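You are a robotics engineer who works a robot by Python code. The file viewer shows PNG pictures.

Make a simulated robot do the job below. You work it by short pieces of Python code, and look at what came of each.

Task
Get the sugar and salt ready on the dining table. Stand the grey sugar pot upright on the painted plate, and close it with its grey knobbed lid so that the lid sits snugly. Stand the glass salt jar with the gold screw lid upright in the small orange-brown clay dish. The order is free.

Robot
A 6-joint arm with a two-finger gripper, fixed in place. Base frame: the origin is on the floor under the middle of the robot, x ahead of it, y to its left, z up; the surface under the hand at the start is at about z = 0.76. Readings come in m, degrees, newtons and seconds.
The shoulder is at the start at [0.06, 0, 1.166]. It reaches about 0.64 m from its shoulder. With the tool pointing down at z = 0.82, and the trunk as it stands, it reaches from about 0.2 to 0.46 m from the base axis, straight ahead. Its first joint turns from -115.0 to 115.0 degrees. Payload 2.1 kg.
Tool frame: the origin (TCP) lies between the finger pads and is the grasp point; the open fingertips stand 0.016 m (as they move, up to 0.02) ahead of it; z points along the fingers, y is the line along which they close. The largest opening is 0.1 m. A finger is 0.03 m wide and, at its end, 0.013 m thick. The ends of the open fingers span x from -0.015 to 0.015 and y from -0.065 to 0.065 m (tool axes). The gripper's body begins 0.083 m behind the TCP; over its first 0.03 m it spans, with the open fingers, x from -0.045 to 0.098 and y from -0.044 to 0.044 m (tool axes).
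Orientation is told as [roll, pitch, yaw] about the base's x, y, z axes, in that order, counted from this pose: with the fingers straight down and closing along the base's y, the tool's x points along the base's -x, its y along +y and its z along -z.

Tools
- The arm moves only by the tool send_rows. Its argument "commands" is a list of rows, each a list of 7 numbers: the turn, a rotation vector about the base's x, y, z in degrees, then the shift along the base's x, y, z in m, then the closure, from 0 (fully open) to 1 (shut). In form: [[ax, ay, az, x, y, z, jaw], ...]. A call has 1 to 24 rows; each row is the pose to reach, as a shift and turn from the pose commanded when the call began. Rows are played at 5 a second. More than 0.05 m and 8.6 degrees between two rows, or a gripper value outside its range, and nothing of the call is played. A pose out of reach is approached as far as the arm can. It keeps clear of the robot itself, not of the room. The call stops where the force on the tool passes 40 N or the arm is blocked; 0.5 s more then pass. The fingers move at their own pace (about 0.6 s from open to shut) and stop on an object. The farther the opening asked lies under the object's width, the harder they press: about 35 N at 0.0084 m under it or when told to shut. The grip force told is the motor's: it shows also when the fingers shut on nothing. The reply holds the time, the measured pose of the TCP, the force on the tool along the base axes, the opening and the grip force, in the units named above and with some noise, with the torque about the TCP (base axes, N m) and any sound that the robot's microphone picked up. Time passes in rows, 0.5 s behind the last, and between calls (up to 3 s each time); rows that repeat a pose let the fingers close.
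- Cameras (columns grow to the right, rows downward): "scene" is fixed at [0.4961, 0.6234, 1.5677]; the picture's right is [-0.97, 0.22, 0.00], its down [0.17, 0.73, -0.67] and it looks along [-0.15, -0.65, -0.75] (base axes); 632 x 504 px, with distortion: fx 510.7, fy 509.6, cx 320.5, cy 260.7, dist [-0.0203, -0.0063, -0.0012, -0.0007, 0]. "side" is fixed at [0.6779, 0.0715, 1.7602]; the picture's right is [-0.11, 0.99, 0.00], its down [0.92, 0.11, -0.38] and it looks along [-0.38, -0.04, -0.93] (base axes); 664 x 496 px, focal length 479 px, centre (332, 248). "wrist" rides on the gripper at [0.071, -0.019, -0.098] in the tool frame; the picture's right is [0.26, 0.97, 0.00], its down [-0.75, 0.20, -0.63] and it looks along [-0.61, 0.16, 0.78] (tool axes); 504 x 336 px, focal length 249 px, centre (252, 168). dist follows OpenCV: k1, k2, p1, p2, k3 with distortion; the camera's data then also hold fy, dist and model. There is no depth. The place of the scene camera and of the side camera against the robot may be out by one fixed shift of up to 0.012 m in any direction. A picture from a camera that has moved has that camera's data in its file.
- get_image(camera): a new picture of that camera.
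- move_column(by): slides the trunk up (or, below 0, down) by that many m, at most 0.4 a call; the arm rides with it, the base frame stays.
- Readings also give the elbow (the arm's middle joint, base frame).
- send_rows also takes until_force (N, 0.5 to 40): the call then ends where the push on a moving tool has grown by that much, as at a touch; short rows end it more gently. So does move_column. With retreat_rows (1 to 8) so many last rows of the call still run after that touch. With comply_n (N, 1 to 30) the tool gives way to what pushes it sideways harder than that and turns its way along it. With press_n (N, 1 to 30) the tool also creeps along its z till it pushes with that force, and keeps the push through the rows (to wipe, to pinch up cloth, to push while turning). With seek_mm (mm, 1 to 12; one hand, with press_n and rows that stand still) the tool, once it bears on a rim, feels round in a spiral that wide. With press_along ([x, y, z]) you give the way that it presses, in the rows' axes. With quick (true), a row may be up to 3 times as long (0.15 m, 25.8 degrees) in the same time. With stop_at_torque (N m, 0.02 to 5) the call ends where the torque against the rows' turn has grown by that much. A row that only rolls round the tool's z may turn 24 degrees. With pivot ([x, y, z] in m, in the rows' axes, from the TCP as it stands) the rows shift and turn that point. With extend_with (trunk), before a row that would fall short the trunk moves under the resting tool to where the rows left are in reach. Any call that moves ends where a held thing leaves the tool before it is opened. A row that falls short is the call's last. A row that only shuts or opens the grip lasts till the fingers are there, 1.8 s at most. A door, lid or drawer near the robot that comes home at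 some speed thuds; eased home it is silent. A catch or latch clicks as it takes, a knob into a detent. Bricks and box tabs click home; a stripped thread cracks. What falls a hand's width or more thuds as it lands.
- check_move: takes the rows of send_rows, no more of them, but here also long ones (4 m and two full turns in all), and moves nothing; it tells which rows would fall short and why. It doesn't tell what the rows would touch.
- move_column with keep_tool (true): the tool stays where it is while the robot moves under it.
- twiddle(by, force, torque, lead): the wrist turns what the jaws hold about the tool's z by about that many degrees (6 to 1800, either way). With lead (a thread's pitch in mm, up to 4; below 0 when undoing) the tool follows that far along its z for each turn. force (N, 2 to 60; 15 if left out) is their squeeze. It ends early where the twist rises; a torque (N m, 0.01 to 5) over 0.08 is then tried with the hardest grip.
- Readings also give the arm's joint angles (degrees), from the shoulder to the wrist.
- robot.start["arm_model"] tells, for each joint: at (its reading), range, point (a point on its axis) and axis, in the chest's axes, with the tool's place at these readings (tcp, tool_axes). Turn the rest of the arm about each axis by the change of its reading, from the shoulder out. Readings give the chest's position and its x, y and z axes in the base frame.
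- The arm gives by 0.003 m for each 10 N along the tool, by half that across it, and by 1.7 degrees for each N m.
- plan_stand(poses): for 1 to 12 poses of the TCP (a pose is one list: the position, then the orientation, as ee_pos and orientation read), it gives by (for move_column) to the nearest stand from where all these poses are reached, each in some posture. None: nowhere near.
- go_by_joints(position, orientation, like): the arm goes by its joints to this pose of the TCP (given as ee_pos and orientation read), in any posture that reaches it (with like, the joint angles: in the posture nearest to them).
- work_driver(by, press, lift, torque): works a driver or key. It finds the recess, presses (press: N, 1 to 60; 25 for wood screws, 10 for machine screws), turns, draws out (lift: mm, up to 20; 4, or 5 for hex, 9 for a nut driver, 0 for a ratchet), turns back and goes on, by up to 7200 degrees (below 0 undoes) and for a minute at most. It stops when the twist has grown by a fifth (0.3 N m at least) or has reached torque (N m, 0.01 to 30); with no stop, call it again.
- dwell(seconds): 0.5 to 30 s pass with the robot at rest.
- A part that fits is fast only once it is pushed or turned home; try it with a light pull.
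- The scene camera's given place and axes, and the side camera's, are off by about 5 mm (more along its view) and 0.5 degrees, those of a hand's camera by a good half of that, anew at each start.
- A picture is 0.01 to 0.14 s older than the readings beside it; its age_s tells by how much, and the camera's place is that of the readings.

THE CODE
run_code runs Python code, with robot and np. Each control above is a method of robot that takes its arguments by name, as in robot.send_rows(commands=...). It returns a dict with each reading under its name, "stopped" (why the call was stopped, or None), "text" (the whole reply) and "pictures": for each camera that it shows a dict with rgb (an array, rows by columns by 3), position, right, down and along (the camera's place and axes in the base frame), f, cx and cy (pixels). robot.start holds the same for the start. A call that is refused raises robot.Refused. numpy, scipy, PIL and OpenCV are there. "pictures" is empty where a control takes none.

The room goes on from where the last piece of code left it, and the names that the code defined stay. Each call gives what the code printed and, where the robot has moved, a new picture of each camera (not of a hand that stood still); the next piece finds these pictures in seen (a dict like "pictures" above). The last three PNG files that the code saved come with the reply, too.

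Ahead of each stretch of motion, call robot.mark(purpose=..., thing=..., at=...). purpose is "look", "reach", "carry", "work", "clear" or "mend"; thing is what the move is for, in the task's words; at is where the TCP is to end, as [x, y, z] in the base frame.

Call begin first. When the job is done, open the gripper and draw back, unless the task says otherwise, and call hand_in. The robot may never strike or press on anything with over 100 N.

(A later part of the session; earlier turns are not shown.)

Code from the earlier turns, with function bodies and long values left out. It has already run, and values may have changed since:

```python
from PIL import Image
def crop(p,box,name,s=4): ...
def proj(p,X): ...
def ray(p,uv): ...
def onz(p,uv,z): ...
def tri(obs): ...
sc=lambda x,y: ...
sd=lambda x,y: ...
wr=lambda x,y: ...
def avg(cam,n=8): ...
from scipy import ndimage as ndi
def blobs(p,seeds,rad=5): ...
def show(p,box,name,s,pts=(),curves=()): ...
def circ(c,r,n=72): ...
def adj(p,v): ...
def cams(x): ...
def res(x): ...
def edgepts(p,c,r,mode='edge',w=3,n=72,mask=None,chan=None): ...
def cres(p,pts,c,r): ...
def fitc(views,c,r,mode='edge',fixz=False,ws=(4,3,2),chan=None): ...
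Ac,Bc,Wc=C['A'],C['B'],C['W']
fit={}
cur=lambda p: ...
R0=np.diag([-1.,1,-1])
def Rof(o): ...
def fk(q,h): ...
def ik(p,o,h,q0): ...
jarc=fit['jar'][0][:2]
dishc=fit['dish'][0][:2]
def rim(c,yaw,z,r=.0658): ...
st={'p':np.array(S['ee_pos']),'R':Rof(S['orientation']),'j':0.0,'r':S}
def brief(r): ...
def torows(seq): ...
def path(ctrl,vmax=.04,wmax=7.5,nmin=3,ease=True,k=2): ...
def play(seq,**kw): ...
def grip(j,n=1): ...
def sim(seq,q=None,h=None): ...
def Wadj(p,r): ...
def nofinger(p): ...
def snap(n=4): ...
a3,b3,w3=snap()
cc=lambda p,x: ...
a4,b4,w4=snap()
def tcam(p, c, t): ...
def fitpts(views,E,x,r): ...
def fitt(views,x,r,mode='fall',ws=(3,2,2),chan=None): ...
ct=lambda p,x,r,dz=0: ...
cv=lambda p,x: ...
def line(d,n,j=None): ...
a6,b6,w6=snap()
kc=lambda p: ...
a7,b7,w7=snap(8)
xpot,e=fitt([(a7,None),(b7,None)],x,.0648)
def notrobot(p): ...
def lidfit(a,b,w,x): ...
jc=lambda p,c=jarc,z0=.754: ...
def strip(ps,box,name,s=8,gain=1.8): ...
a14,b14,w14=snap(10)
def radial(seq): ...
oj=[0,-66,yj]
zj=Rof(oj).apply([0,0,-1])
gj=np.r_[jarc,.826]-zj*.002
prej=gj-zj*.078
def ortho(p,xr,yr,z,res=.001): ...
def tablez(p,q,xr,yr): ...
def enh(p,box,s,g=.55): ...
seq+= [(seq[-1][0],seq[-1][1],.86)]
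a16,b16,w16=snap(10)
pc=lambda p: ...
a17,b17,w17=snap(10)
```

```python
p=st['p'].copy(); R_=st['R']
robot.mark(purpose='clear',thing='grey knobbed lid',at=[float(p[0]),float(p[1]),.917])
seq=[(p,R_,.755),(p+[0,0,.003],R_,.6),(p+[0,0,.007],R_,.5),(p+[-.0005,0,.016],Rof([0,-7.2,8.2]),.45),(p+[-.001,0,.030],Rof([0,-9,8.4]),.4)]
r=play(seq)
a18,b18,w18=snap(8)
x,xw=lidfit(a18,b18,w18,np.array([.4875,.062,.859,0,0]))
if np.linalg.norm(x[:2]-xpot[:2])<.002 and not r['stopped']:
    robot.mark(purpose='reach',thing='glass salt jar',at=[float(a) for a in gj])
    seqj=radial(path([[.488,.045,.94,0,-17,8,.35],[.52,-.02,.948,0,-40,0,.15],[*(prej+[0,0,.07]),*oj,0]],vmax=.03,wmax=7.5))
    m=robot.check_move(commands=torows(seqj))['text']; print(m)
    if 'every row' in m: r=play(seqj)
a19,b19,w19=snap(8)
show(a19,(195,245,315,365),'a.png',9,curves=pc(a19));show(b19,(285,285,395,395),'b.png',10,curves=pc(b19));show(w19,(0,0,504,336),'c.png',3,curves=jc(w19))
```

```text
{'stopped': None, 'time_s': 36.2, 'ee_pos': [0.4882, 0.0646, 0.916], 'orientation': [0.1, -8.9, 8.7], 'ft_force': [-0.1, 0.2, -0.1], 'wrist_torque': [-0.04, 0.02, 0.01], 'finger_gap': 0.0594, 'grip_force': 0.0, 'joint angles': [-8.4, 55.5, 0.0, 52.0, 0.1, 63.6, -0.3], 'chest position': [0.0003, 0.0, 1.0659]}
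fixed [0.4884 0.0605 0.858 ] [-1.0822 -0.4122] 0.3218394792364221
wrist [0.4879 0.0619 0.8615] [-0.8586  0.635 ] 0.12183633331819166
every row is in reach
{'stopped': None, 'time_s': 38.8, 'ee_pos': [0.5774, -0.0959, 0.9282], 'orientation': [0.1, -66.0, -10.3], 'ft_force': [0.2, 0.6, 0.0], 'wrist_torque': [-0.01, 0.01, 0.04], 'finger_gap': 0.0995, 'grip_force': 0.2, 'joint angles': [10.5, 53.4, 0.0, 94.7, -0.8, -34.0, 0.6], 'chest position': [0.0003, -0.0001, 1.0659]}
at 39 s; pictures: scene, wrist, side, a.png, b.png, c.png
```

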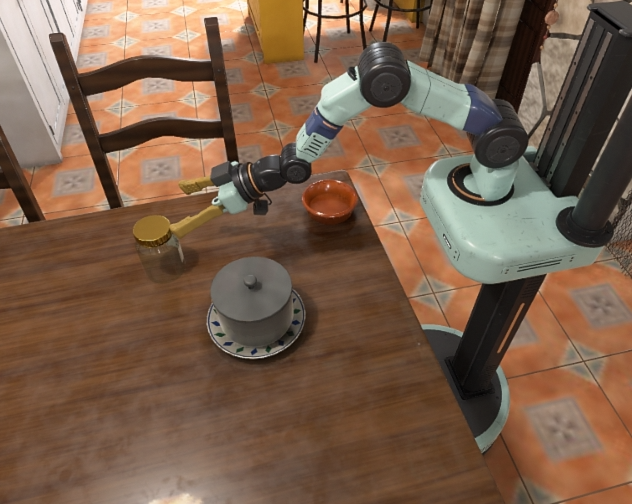

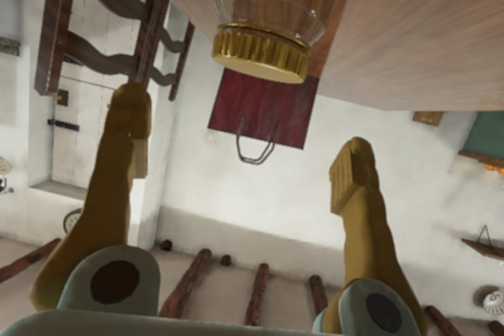

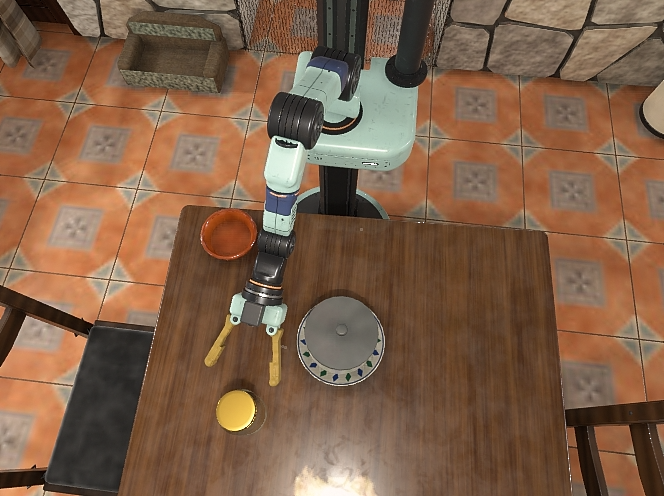

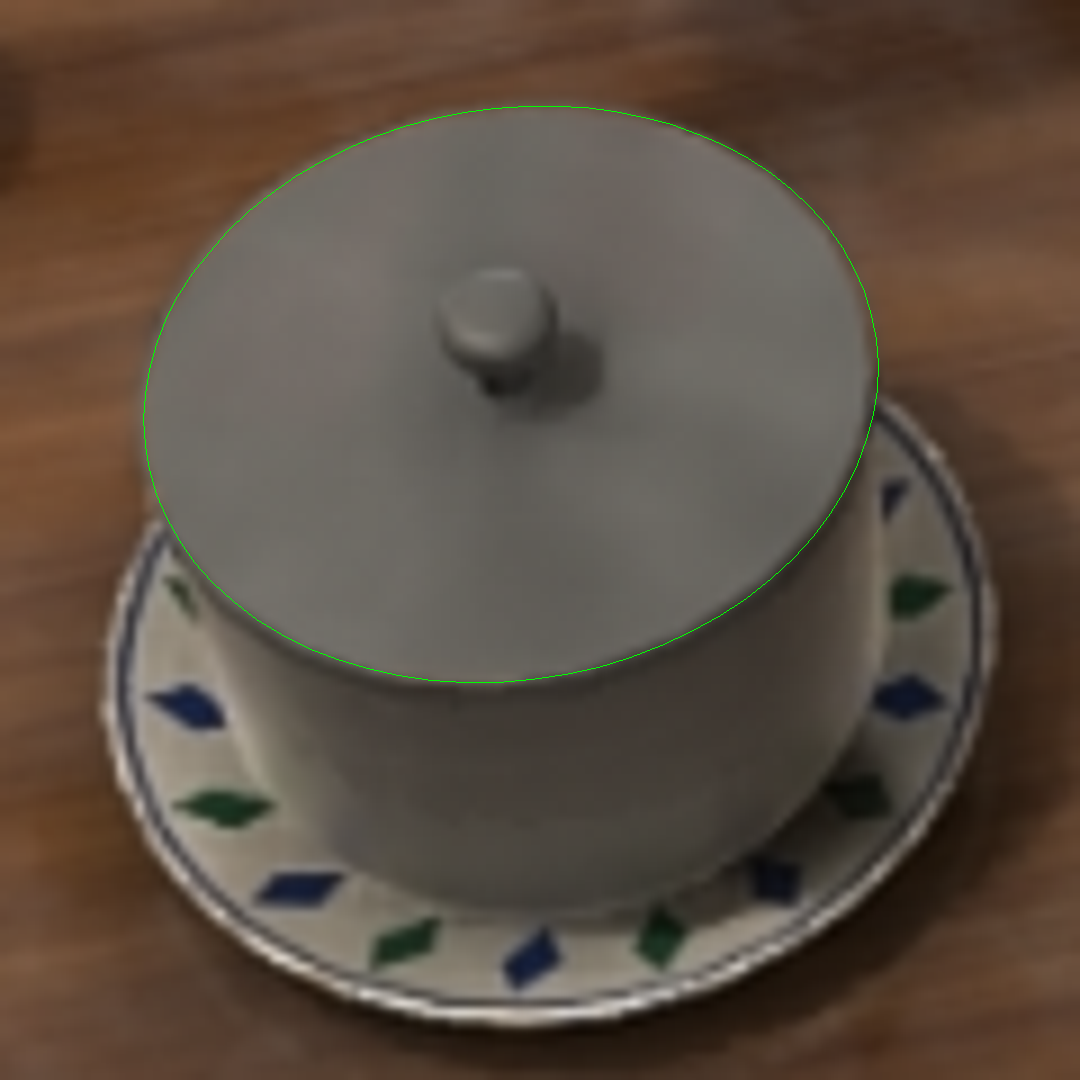

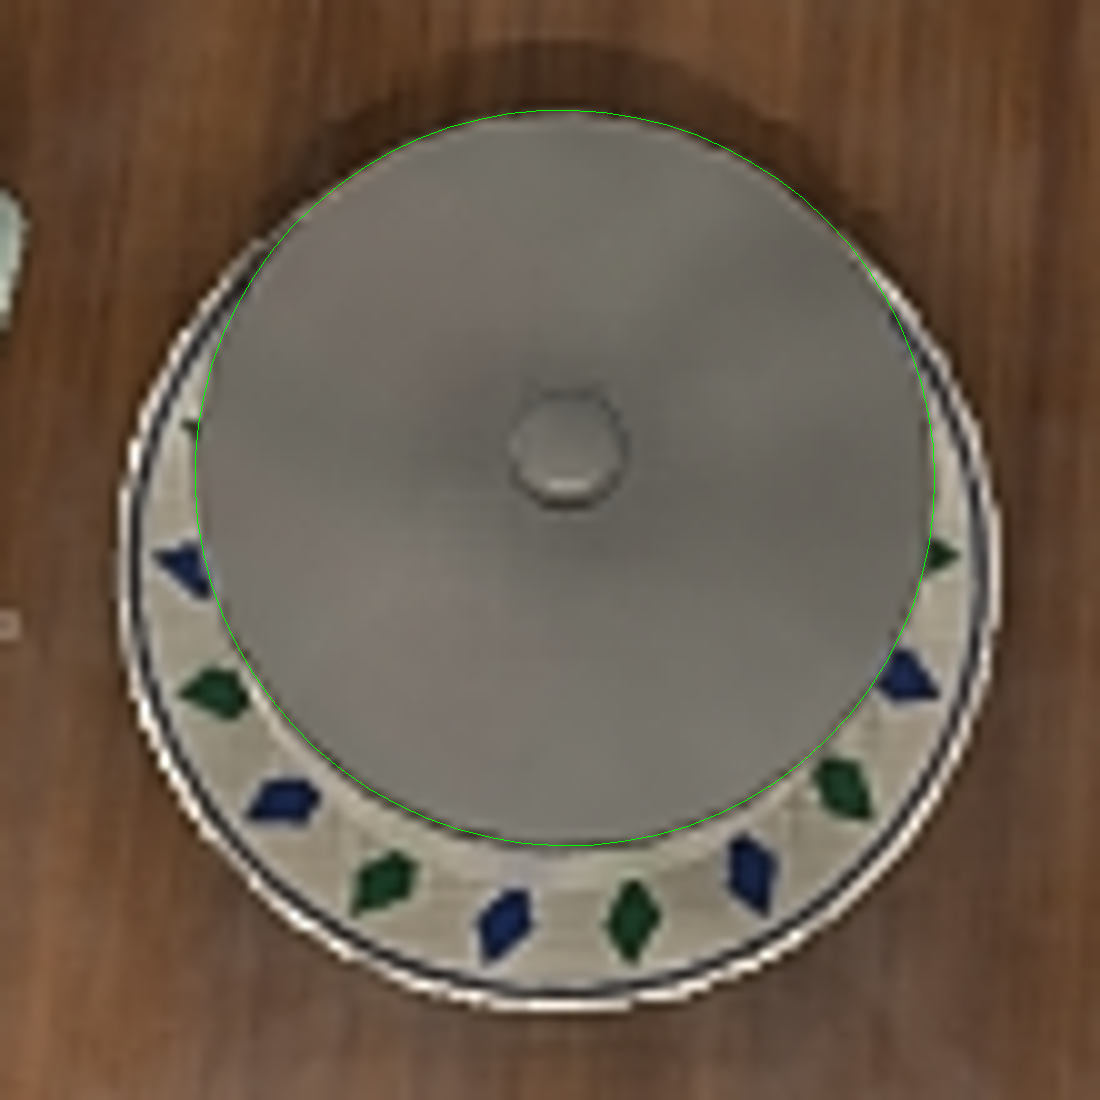

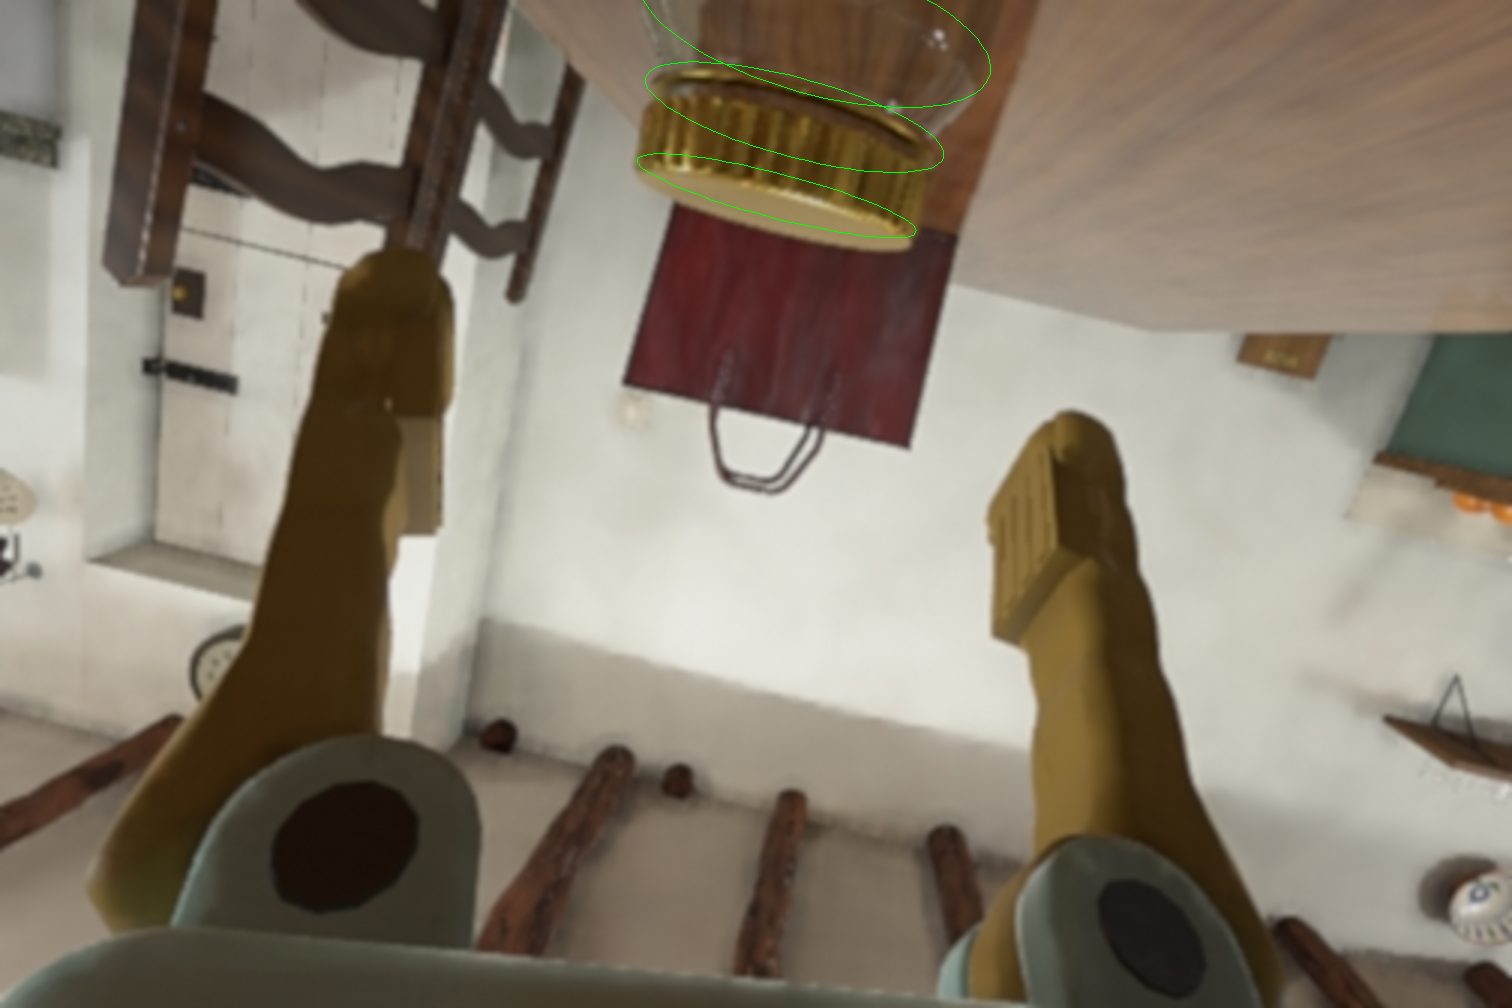

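```python
r=robot.move_column(by=-0.07); brief(r); st['r']=r; st['p']=np.array(r['ee_pos'])
gj=np.r_[jarc+[0,-.0005],.827]-zj*.001
seq=path([[*gj,*oj,0]],vmax=.022)
m=robot.check_move(commands=torows(seq))['text']; print(m)
if 'every row' in m: r=play(seq)
a20,b20,w20=snap(4)
show(a20,(110,170,320,370),'a.png',5);show(b20,(195,300,345,450),'b.png',7,curves=jc(b20));show(w20,(0,0,504,336),'c.png',3,curves=jc(w20))
```

```text
{'stopped': None, 'time_s': 40.2, 'ee_pos': [0.5785, -0.0948, 0.8588], 'orientation': [0.1, -65.9, -10.1], 'ft_force': [-0.5, 0.6, -0.5], 'wrist_torque': [-0.02, -0.01, -0.01], 'finger_gap': 0.0995, 'grip_force': 0.1, 'joint angles': [10.4, 53.2, 0.0, 94.7, -0.6, -33.7, 0.4], 'chest position': [0.0003, 0.001, 0.9962]}
every row is in reach
{'stopped': None, 'time_s': 41.7, 'ee_pos': [0.6471, -0.1068, 0.8265], 'orientation': [0.0, -65.9, -10.1], 'ft_force': [-0.7, 0.1, 0.0], 'wrist_torque': [0.04, -0.01, 0.0], 'finger_gap': 0.0995, 'grip_force': 0.0, 'joint angles': [10.4, 76.7, 0.0, 51.4, -1.4, -13.9, 1.2], 'chest position': [0.0005, 0.001, 0.9962]}
at 42 s; pictures: scene, wrist, side, a.png, b.png, c.png
```

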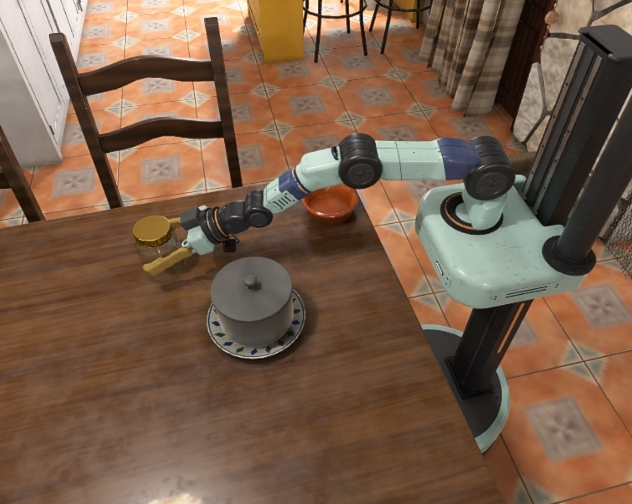

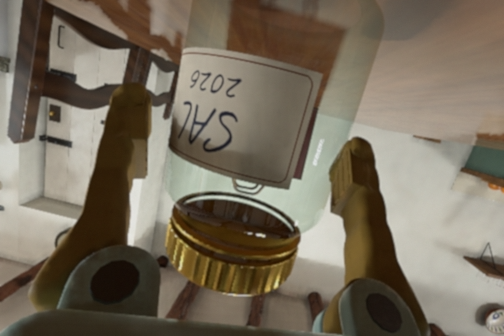

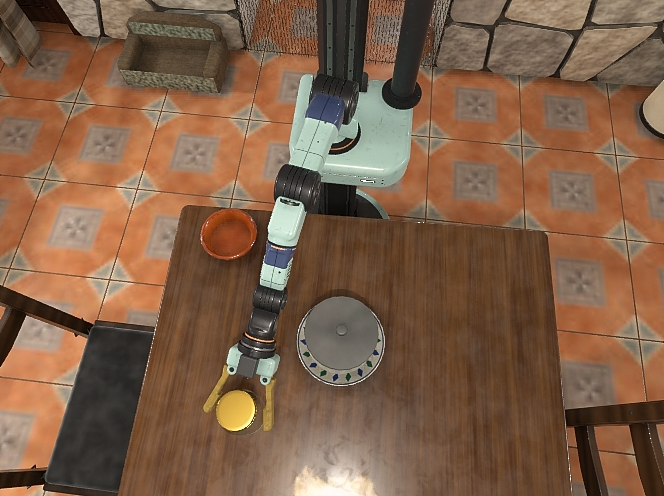

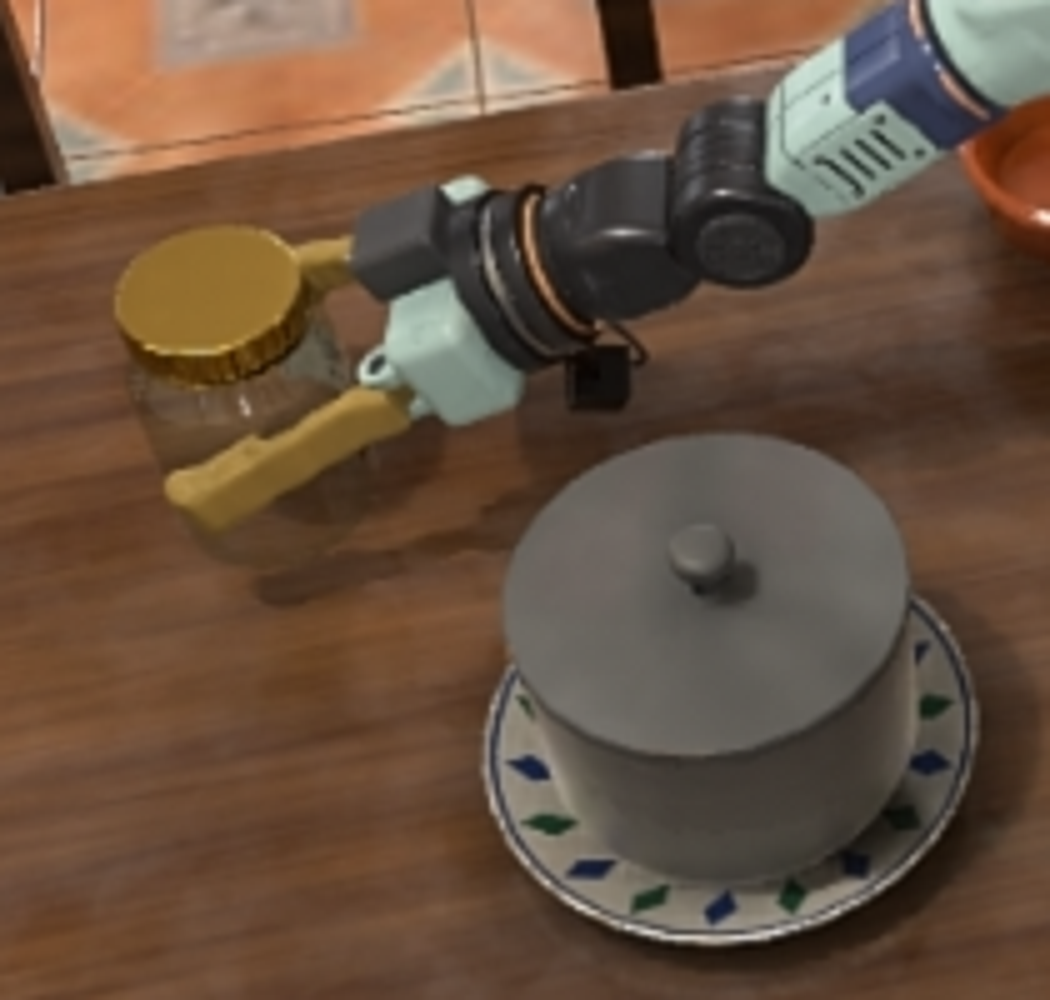

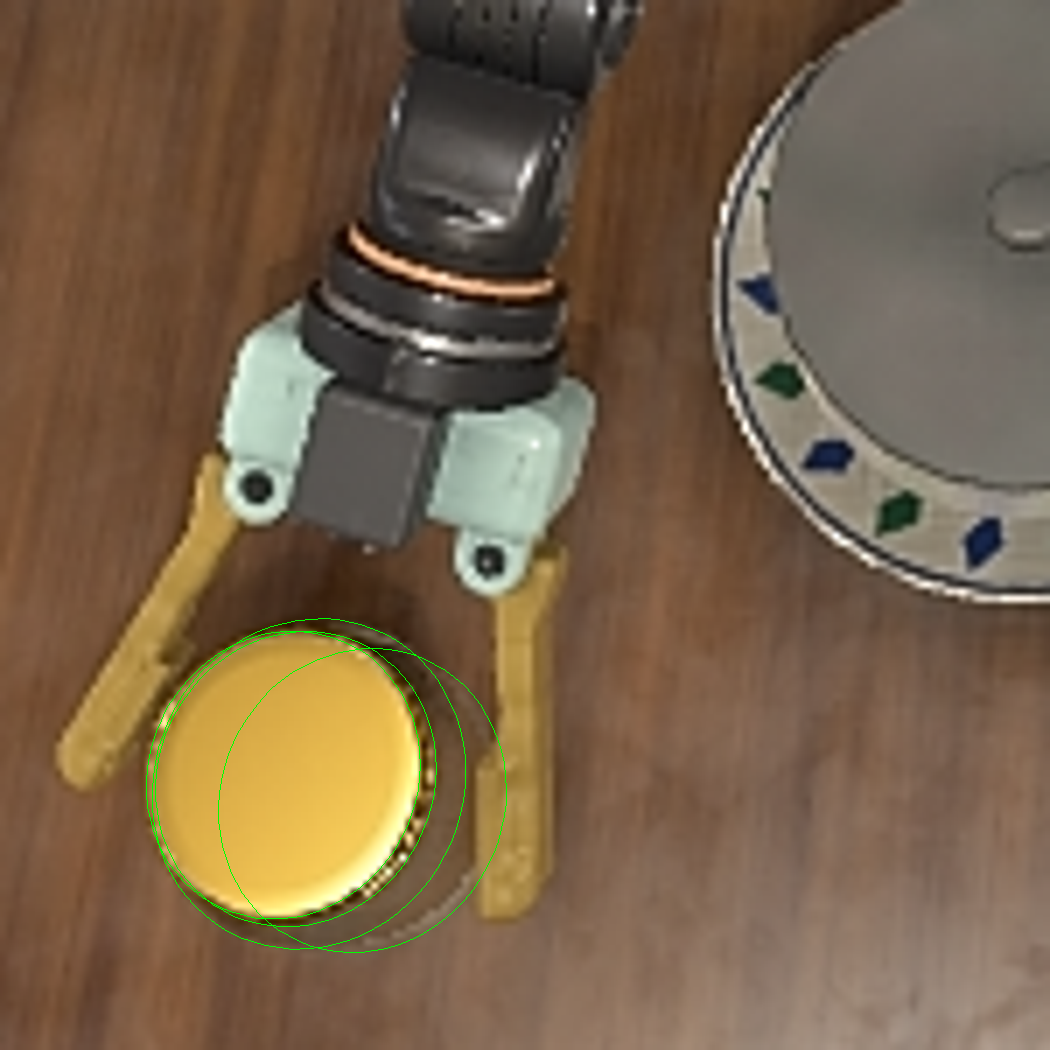

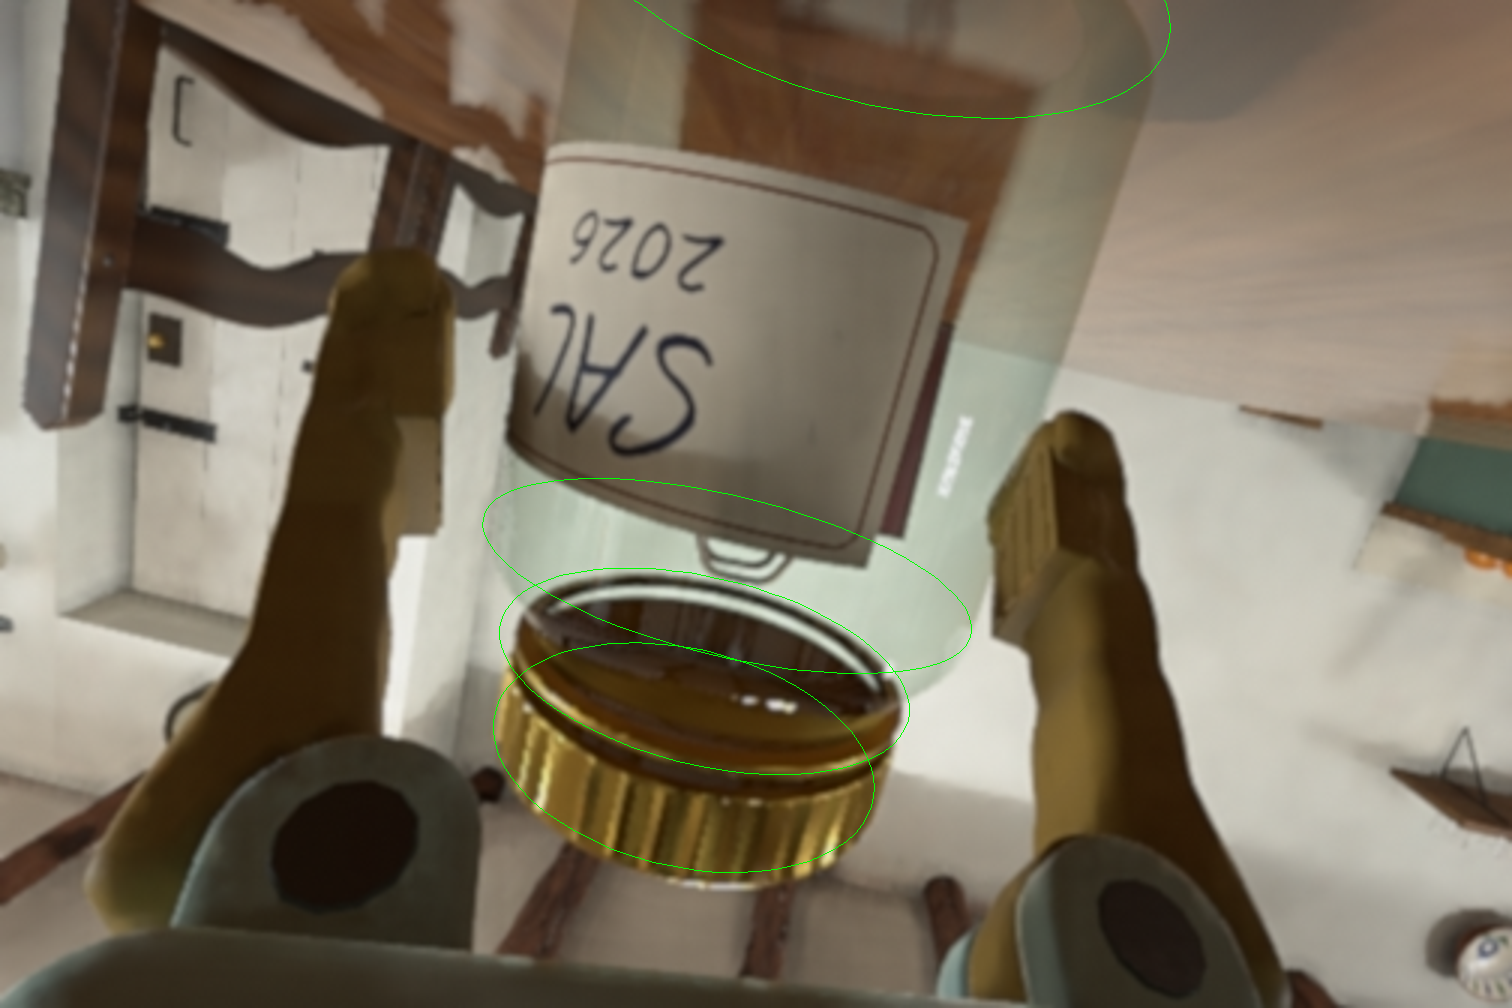

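```python
r=grip(.30)
a21,b21,w21=snap(4); r21=r
fj=fitc([(a21,None),(b21,None)],fit['jar'][0][:3],.034,'fall',chan=[.5,1,-.5]); print(fj[0],fit['jar'][0])
offj=Rof(r['orientation']).inv().apply(fj[0][:3]-r['ee_pos'])
od=[0,-66,-85]
td=np.r_[dishc-Rof(od).apply(offj)[:2],.868]; print(td)
import itertools
def clear(seq):
    pts=[]
    for box in ([(-.016,.016),(-.06,.06),(-.085,.021)],[(-.058,.04),(-.05,.05),(-.27,-.083)],[(0,.098),(-.044,.01),(-.14,-.083)]):
        pts+=list(itertools.product(*[np.linspace(*b,7) for b in box]))
    pts=np.array(pts); out=[]
    for p,R,j in seq:
        X=pts@(R.as_matrix()@R0).T+p
        d=lambda c,r,z:np.hypot(np.maximum(np.linalg.norm(X[:,:2]-c,axis=1)-r,0),np.maximum(X[:,2]-z,0)).min()
        out.append([min(d(xpot[:2],.07,.863),d(xpot[:2],.012,.888),d(xpot[:2],.091,.779)),d(dishc,.063,.792),X[:,2].min()-.754])
    return np.round(out,3)
p=st['p']
seqd=path([[p[0]-.004,p[1],.88,*oj,.3],[.52,-.165,.895,0,-66,-30,.3],[.38,-.212,.895,0,-66,-60,.3],[td[0],td[1],.89,*od,.3],[*td,*od,.3]],vmax=.03,wmax=6.5)
sim(seqd); print(clear(seqd).T,len(seqd)); print(robot.check_move(commands=torows(seqd+[(td-[0,0,.04],Rof(od),.3)]))['text'])
```

```text
{'stopped': None, 'time_s': 42.7, 'ee_pos': [0.6472, -0.107, 0.8274], 'orientation': [-0.1, -66.1, -9.9], 'ft_force': [0.9, 1.0, 1.2], 'wrist_torque': [-0.06, -0.02, -0.01], 'finger_gap': 0.0839, 'grip_force': 35.1, 'joint angles': [10.4, 76.7, 0.0, 51.7, -1.0, -14.6, 0.8], 'chest position': [0.0004, 0.0012, 0.9963]}
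[ 0.6499 -0.1091  0.8761  0.0338] [ 0.65   -0.1065  0.8759  0.034 ]
[ 0.2848 -0.2069  0.868 ]
[ 0.647 -0.107  0.839] [  0.  -66.  -10.4] 0.3 [ 10.  74.   0.  54.   0. -14.  -0.] 0.0
[ 0.637 -0.111  0.862] [  0.  -66.  -11.8] 0.3 [ 10.  66.  -0.  63.   4. -16.  -4.] 0.0
[ 0.615 -0.121  0.879] [ -0. -66. -15.] 0.3 [ 11.  58.  -0.  76.  11. -20.  -9.] 0.0
[ 0.59  -0.133  0.886] [ -0. -66. -19.] 0.3 [ 11.  52.  -0.  87.  17. -25. -12.] 0.0
[ 0.563 -0.145  0.89 ] [ -0.  -66.  -23.3] 0.3 [ 12.  47.  -0.  96.  21. -31. -14.] 0.0
[ 0.536 -0.156  0.892] [  0. -66. -28.] 0.3 [ 12.  43.  -0. 104.  26. -35. -15.] 0.0
[ 0.509 -0.167  0.894] [  0.  -66.  -33.1] 0.3 [ 12.  40.  -0. 111.  31. -40. -16.] 0.0
[ 0.481 -0.178  0.895] [  0.  -66.  -38.5] 0.3 [ 11.  37.  -0. 118.  37. -44. -17.] 0.0
[ 0.454 -0.187  0.895] [  0.  -66.  -44.2] 0.3 [ 11.  35.  -0. 123.  43. -48. -17.] 0.0
[ 0.425 -0.196  0.895] [  0.  -66.  -50.3] 0.3 [ 10.  33.  -0. 127.  49. -52. -16.] 0.0
[ 0.397 -0.203  0.895] [ -0.  -66.  -56.7] 0.3 [  9.  31.  -0. 131.  56. -55. -16.] 0.0
[ 0.37  -0.208  0.894] [  0. -66. -63.] 0.3 [  7.  31.  -0. 134.  63. -58. -16.] 0.0
[ 0.344 -0.21   0.893] [  0.  -66.  -69.4] 0.3 [  6.  30.  -0. 135.  70. -60. -15.] 0.0
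[ 0.32  -0.209  0.891] [  0.  -66.  -75.8] 0.3 [  4.  30.  -0. 137.  78. -63. -14.] 0.0
[ 0.297 -0.208  0.885] [  0.  -66.  -81.7] 0.3 [  2.  32.  -0. 137.  85. -64. -12.] 0.0
[ 0.286 -0.207  0.874] [  0.  -66.  -84.7] 0.3 [  2.  35.   0. 137.  87. -65.  -9.] 0.0
[ 0.285 -0.207  0.868] [  0. -66. -85.] 0.3 [  2.  36.   0. 137.  86. -65.  -7.] 0.0
[[0.022 0.033 0.044 0.051 0.057 0.065 0.074 0.084 0.095 0.106 0.116 0.123
  0.129 0.131 0.131 0.126 0.123]
 [0.143 0.143 0.131 0.116 0.102 0.09  0.077 0.064 0.055 0.051 0.05  0.051
  0.056 0.063 0.065 0.059 0.053]
 [0.03  0.052 0.069 0.077 0.08  0.082 0.084 0.085 0.085 0.085 0.085 0.084
  0.083 0.082 0.076 0.064 0.058]] 17
every row is in reach
at 43 s; pictures: scene, wrist, side
```

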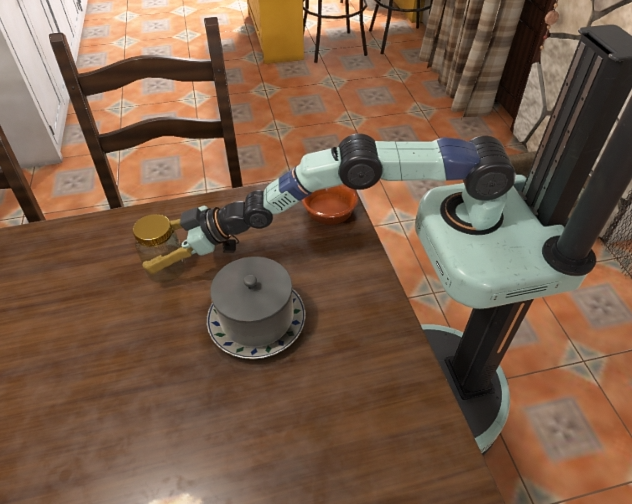

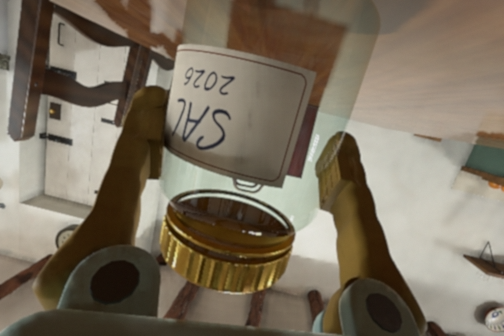

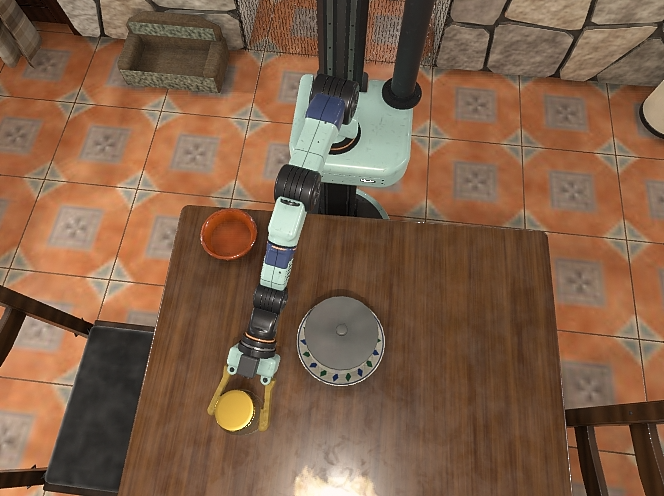

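```python
robot.mark(purpose='carry',thing='glass salt jar',at=[float(td[0]),float(td[1]),.832])
r=play(seqd)
a22,b22,w22=snap(6)
c=np.array(r['ee_pos'])+Rof(r['orientation']).apply(offj)
fj2=fitc([(a22,None),(b22,None)],c,.034,'fall',chan=[.5,1,-.5]); print(c,fj2[0],fj2[2],dishc)
dc=lambda p:jc(p,fj2[0][:2],fj2[0][2]-.122)+[proj(p,circ(fit['dish'][0][:3],fit['dish'][0][3]))]
show(a22,(275,110,395,240),'a.png',8,curves=dc(a22));show(b22,(175,165,295,275),'b.png',9,curves=dc(b22));show(w22,(0,0,504,336),'c.png',3,curves=dc(w22)[:4])
```

```text
{'stopped': None, 'time_s': 46.6, 'ee_pos': [0.2829, -0.2061, 0.8662], 'orientation': [0.2, -66.1, -84.9], 'ft_force': [-0.3, -0.1, -3.3], 'wrist_torque': [-0.03, 0.03, -0.02], 'finger_gap': 0.0839, 'grip_force': 34.9, 'joint angles': [1.7, 36.7, 0.0, 137.6, 85.4, -65.6, -6.1], 'chest position': [0.0005, 0.0008, 0.9962]}
[ 0.2815 -0.2093  0.9149] [ 0.2847 -0.2088  0.9181  0.0333] 0.26306895529614727 [ 0.2834 -0.2102]
at 47 s; pictures: scene, wrist, side, a.png, b.png, c.png
```

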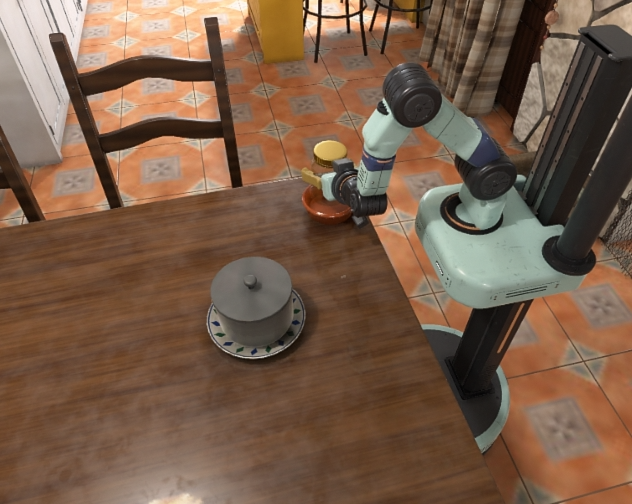

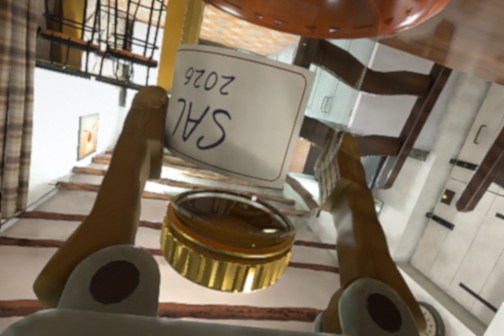

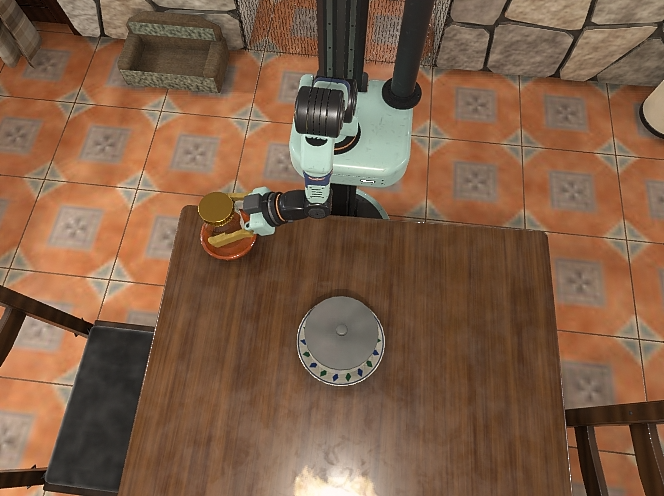

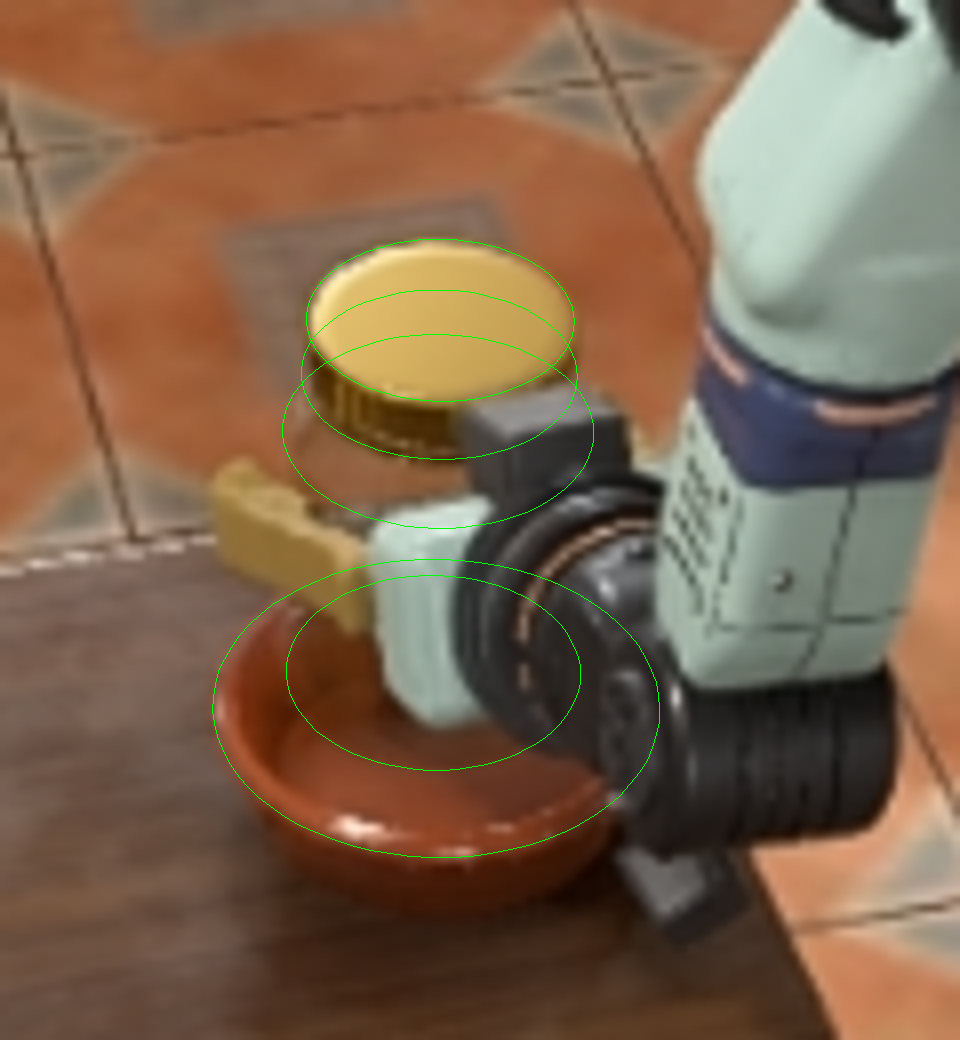

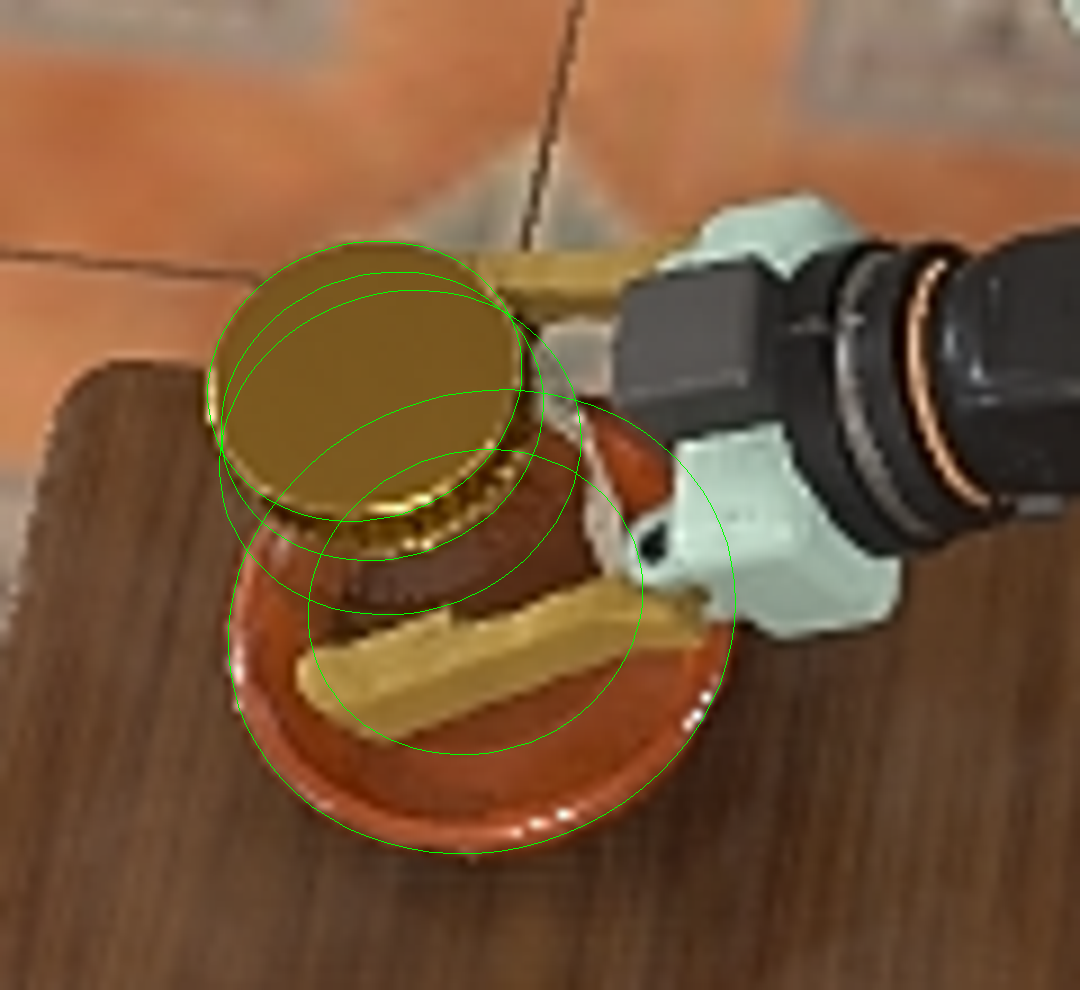

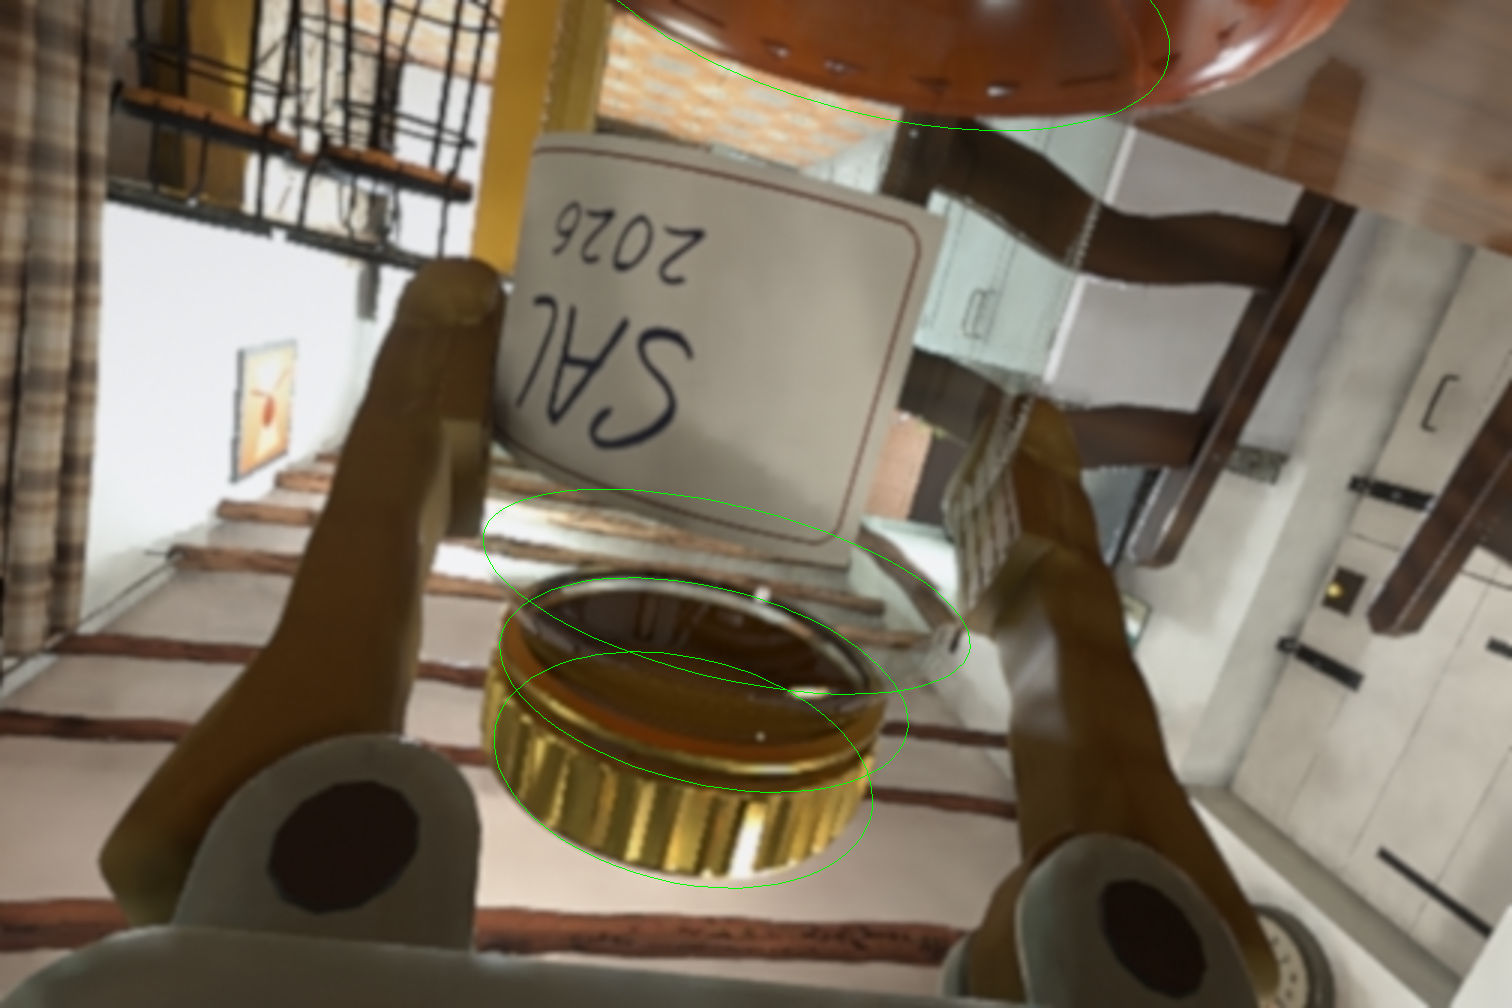

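```python
p=st['p'].copy()
seq=[(p+[-.0008*min(1,(i+1)/2),-.0012*min(1,(i+1)/2),-dz],st['R'],.3) for i,dz in enumerate([.005,.010,.015,.020,.025,.028,.0305,.033,.035,.037,.039,.041,.043,.045])]
r=play(seq,until_force=5)
a23,b23,w23=snap(6)
c=np.array(r['ee_pos'])+Rof(r['orientation']).apply(offj)+[.003,0,.003]
fj2=fitc([(a23,None),(b23,None)],c,.034,'fall',chan=[.5,1,-.5]); print(c,fj2[0],fj2[2],dishc)
show(a23,(275,110,395,240),'a.png',8,curves=dc(a23));show(b23,(175,165,295,275),'b.png',9,curves=dc(b23))
```

```text
{'stopped': "stopped in row 11: the force on the tool changed by as much as was asked; the commanded pose now lies on the row's line, as far along as the tool got", 'time_s': 49.3, 'ee_pos': [0.2824, -0.2083, 0.8327], 'orientation': [0.1, -66.3, -84.5], 'ft_force': [0.8, -0.7, 0.2], 'wrist_torque': [-0.03, 0.04, 0.01], 'finger_gap': 0.0839, 'grip_force': 35.2, 'joint angles': [2.0, 46.8, 0.0, 134.8, 81.9, -66.5, 1.7], 'chest position': [0.0004, 0.0011, 0.9962]}
[ 0.284  -0.2113  0.8844] [ 0.2836 -0.2104  0.8838  0.0339] 0.23159016354987358 [ 0.2834 -0.2102]
at 49 s; pictures: scene, wrist, side, a.png, b.png
```

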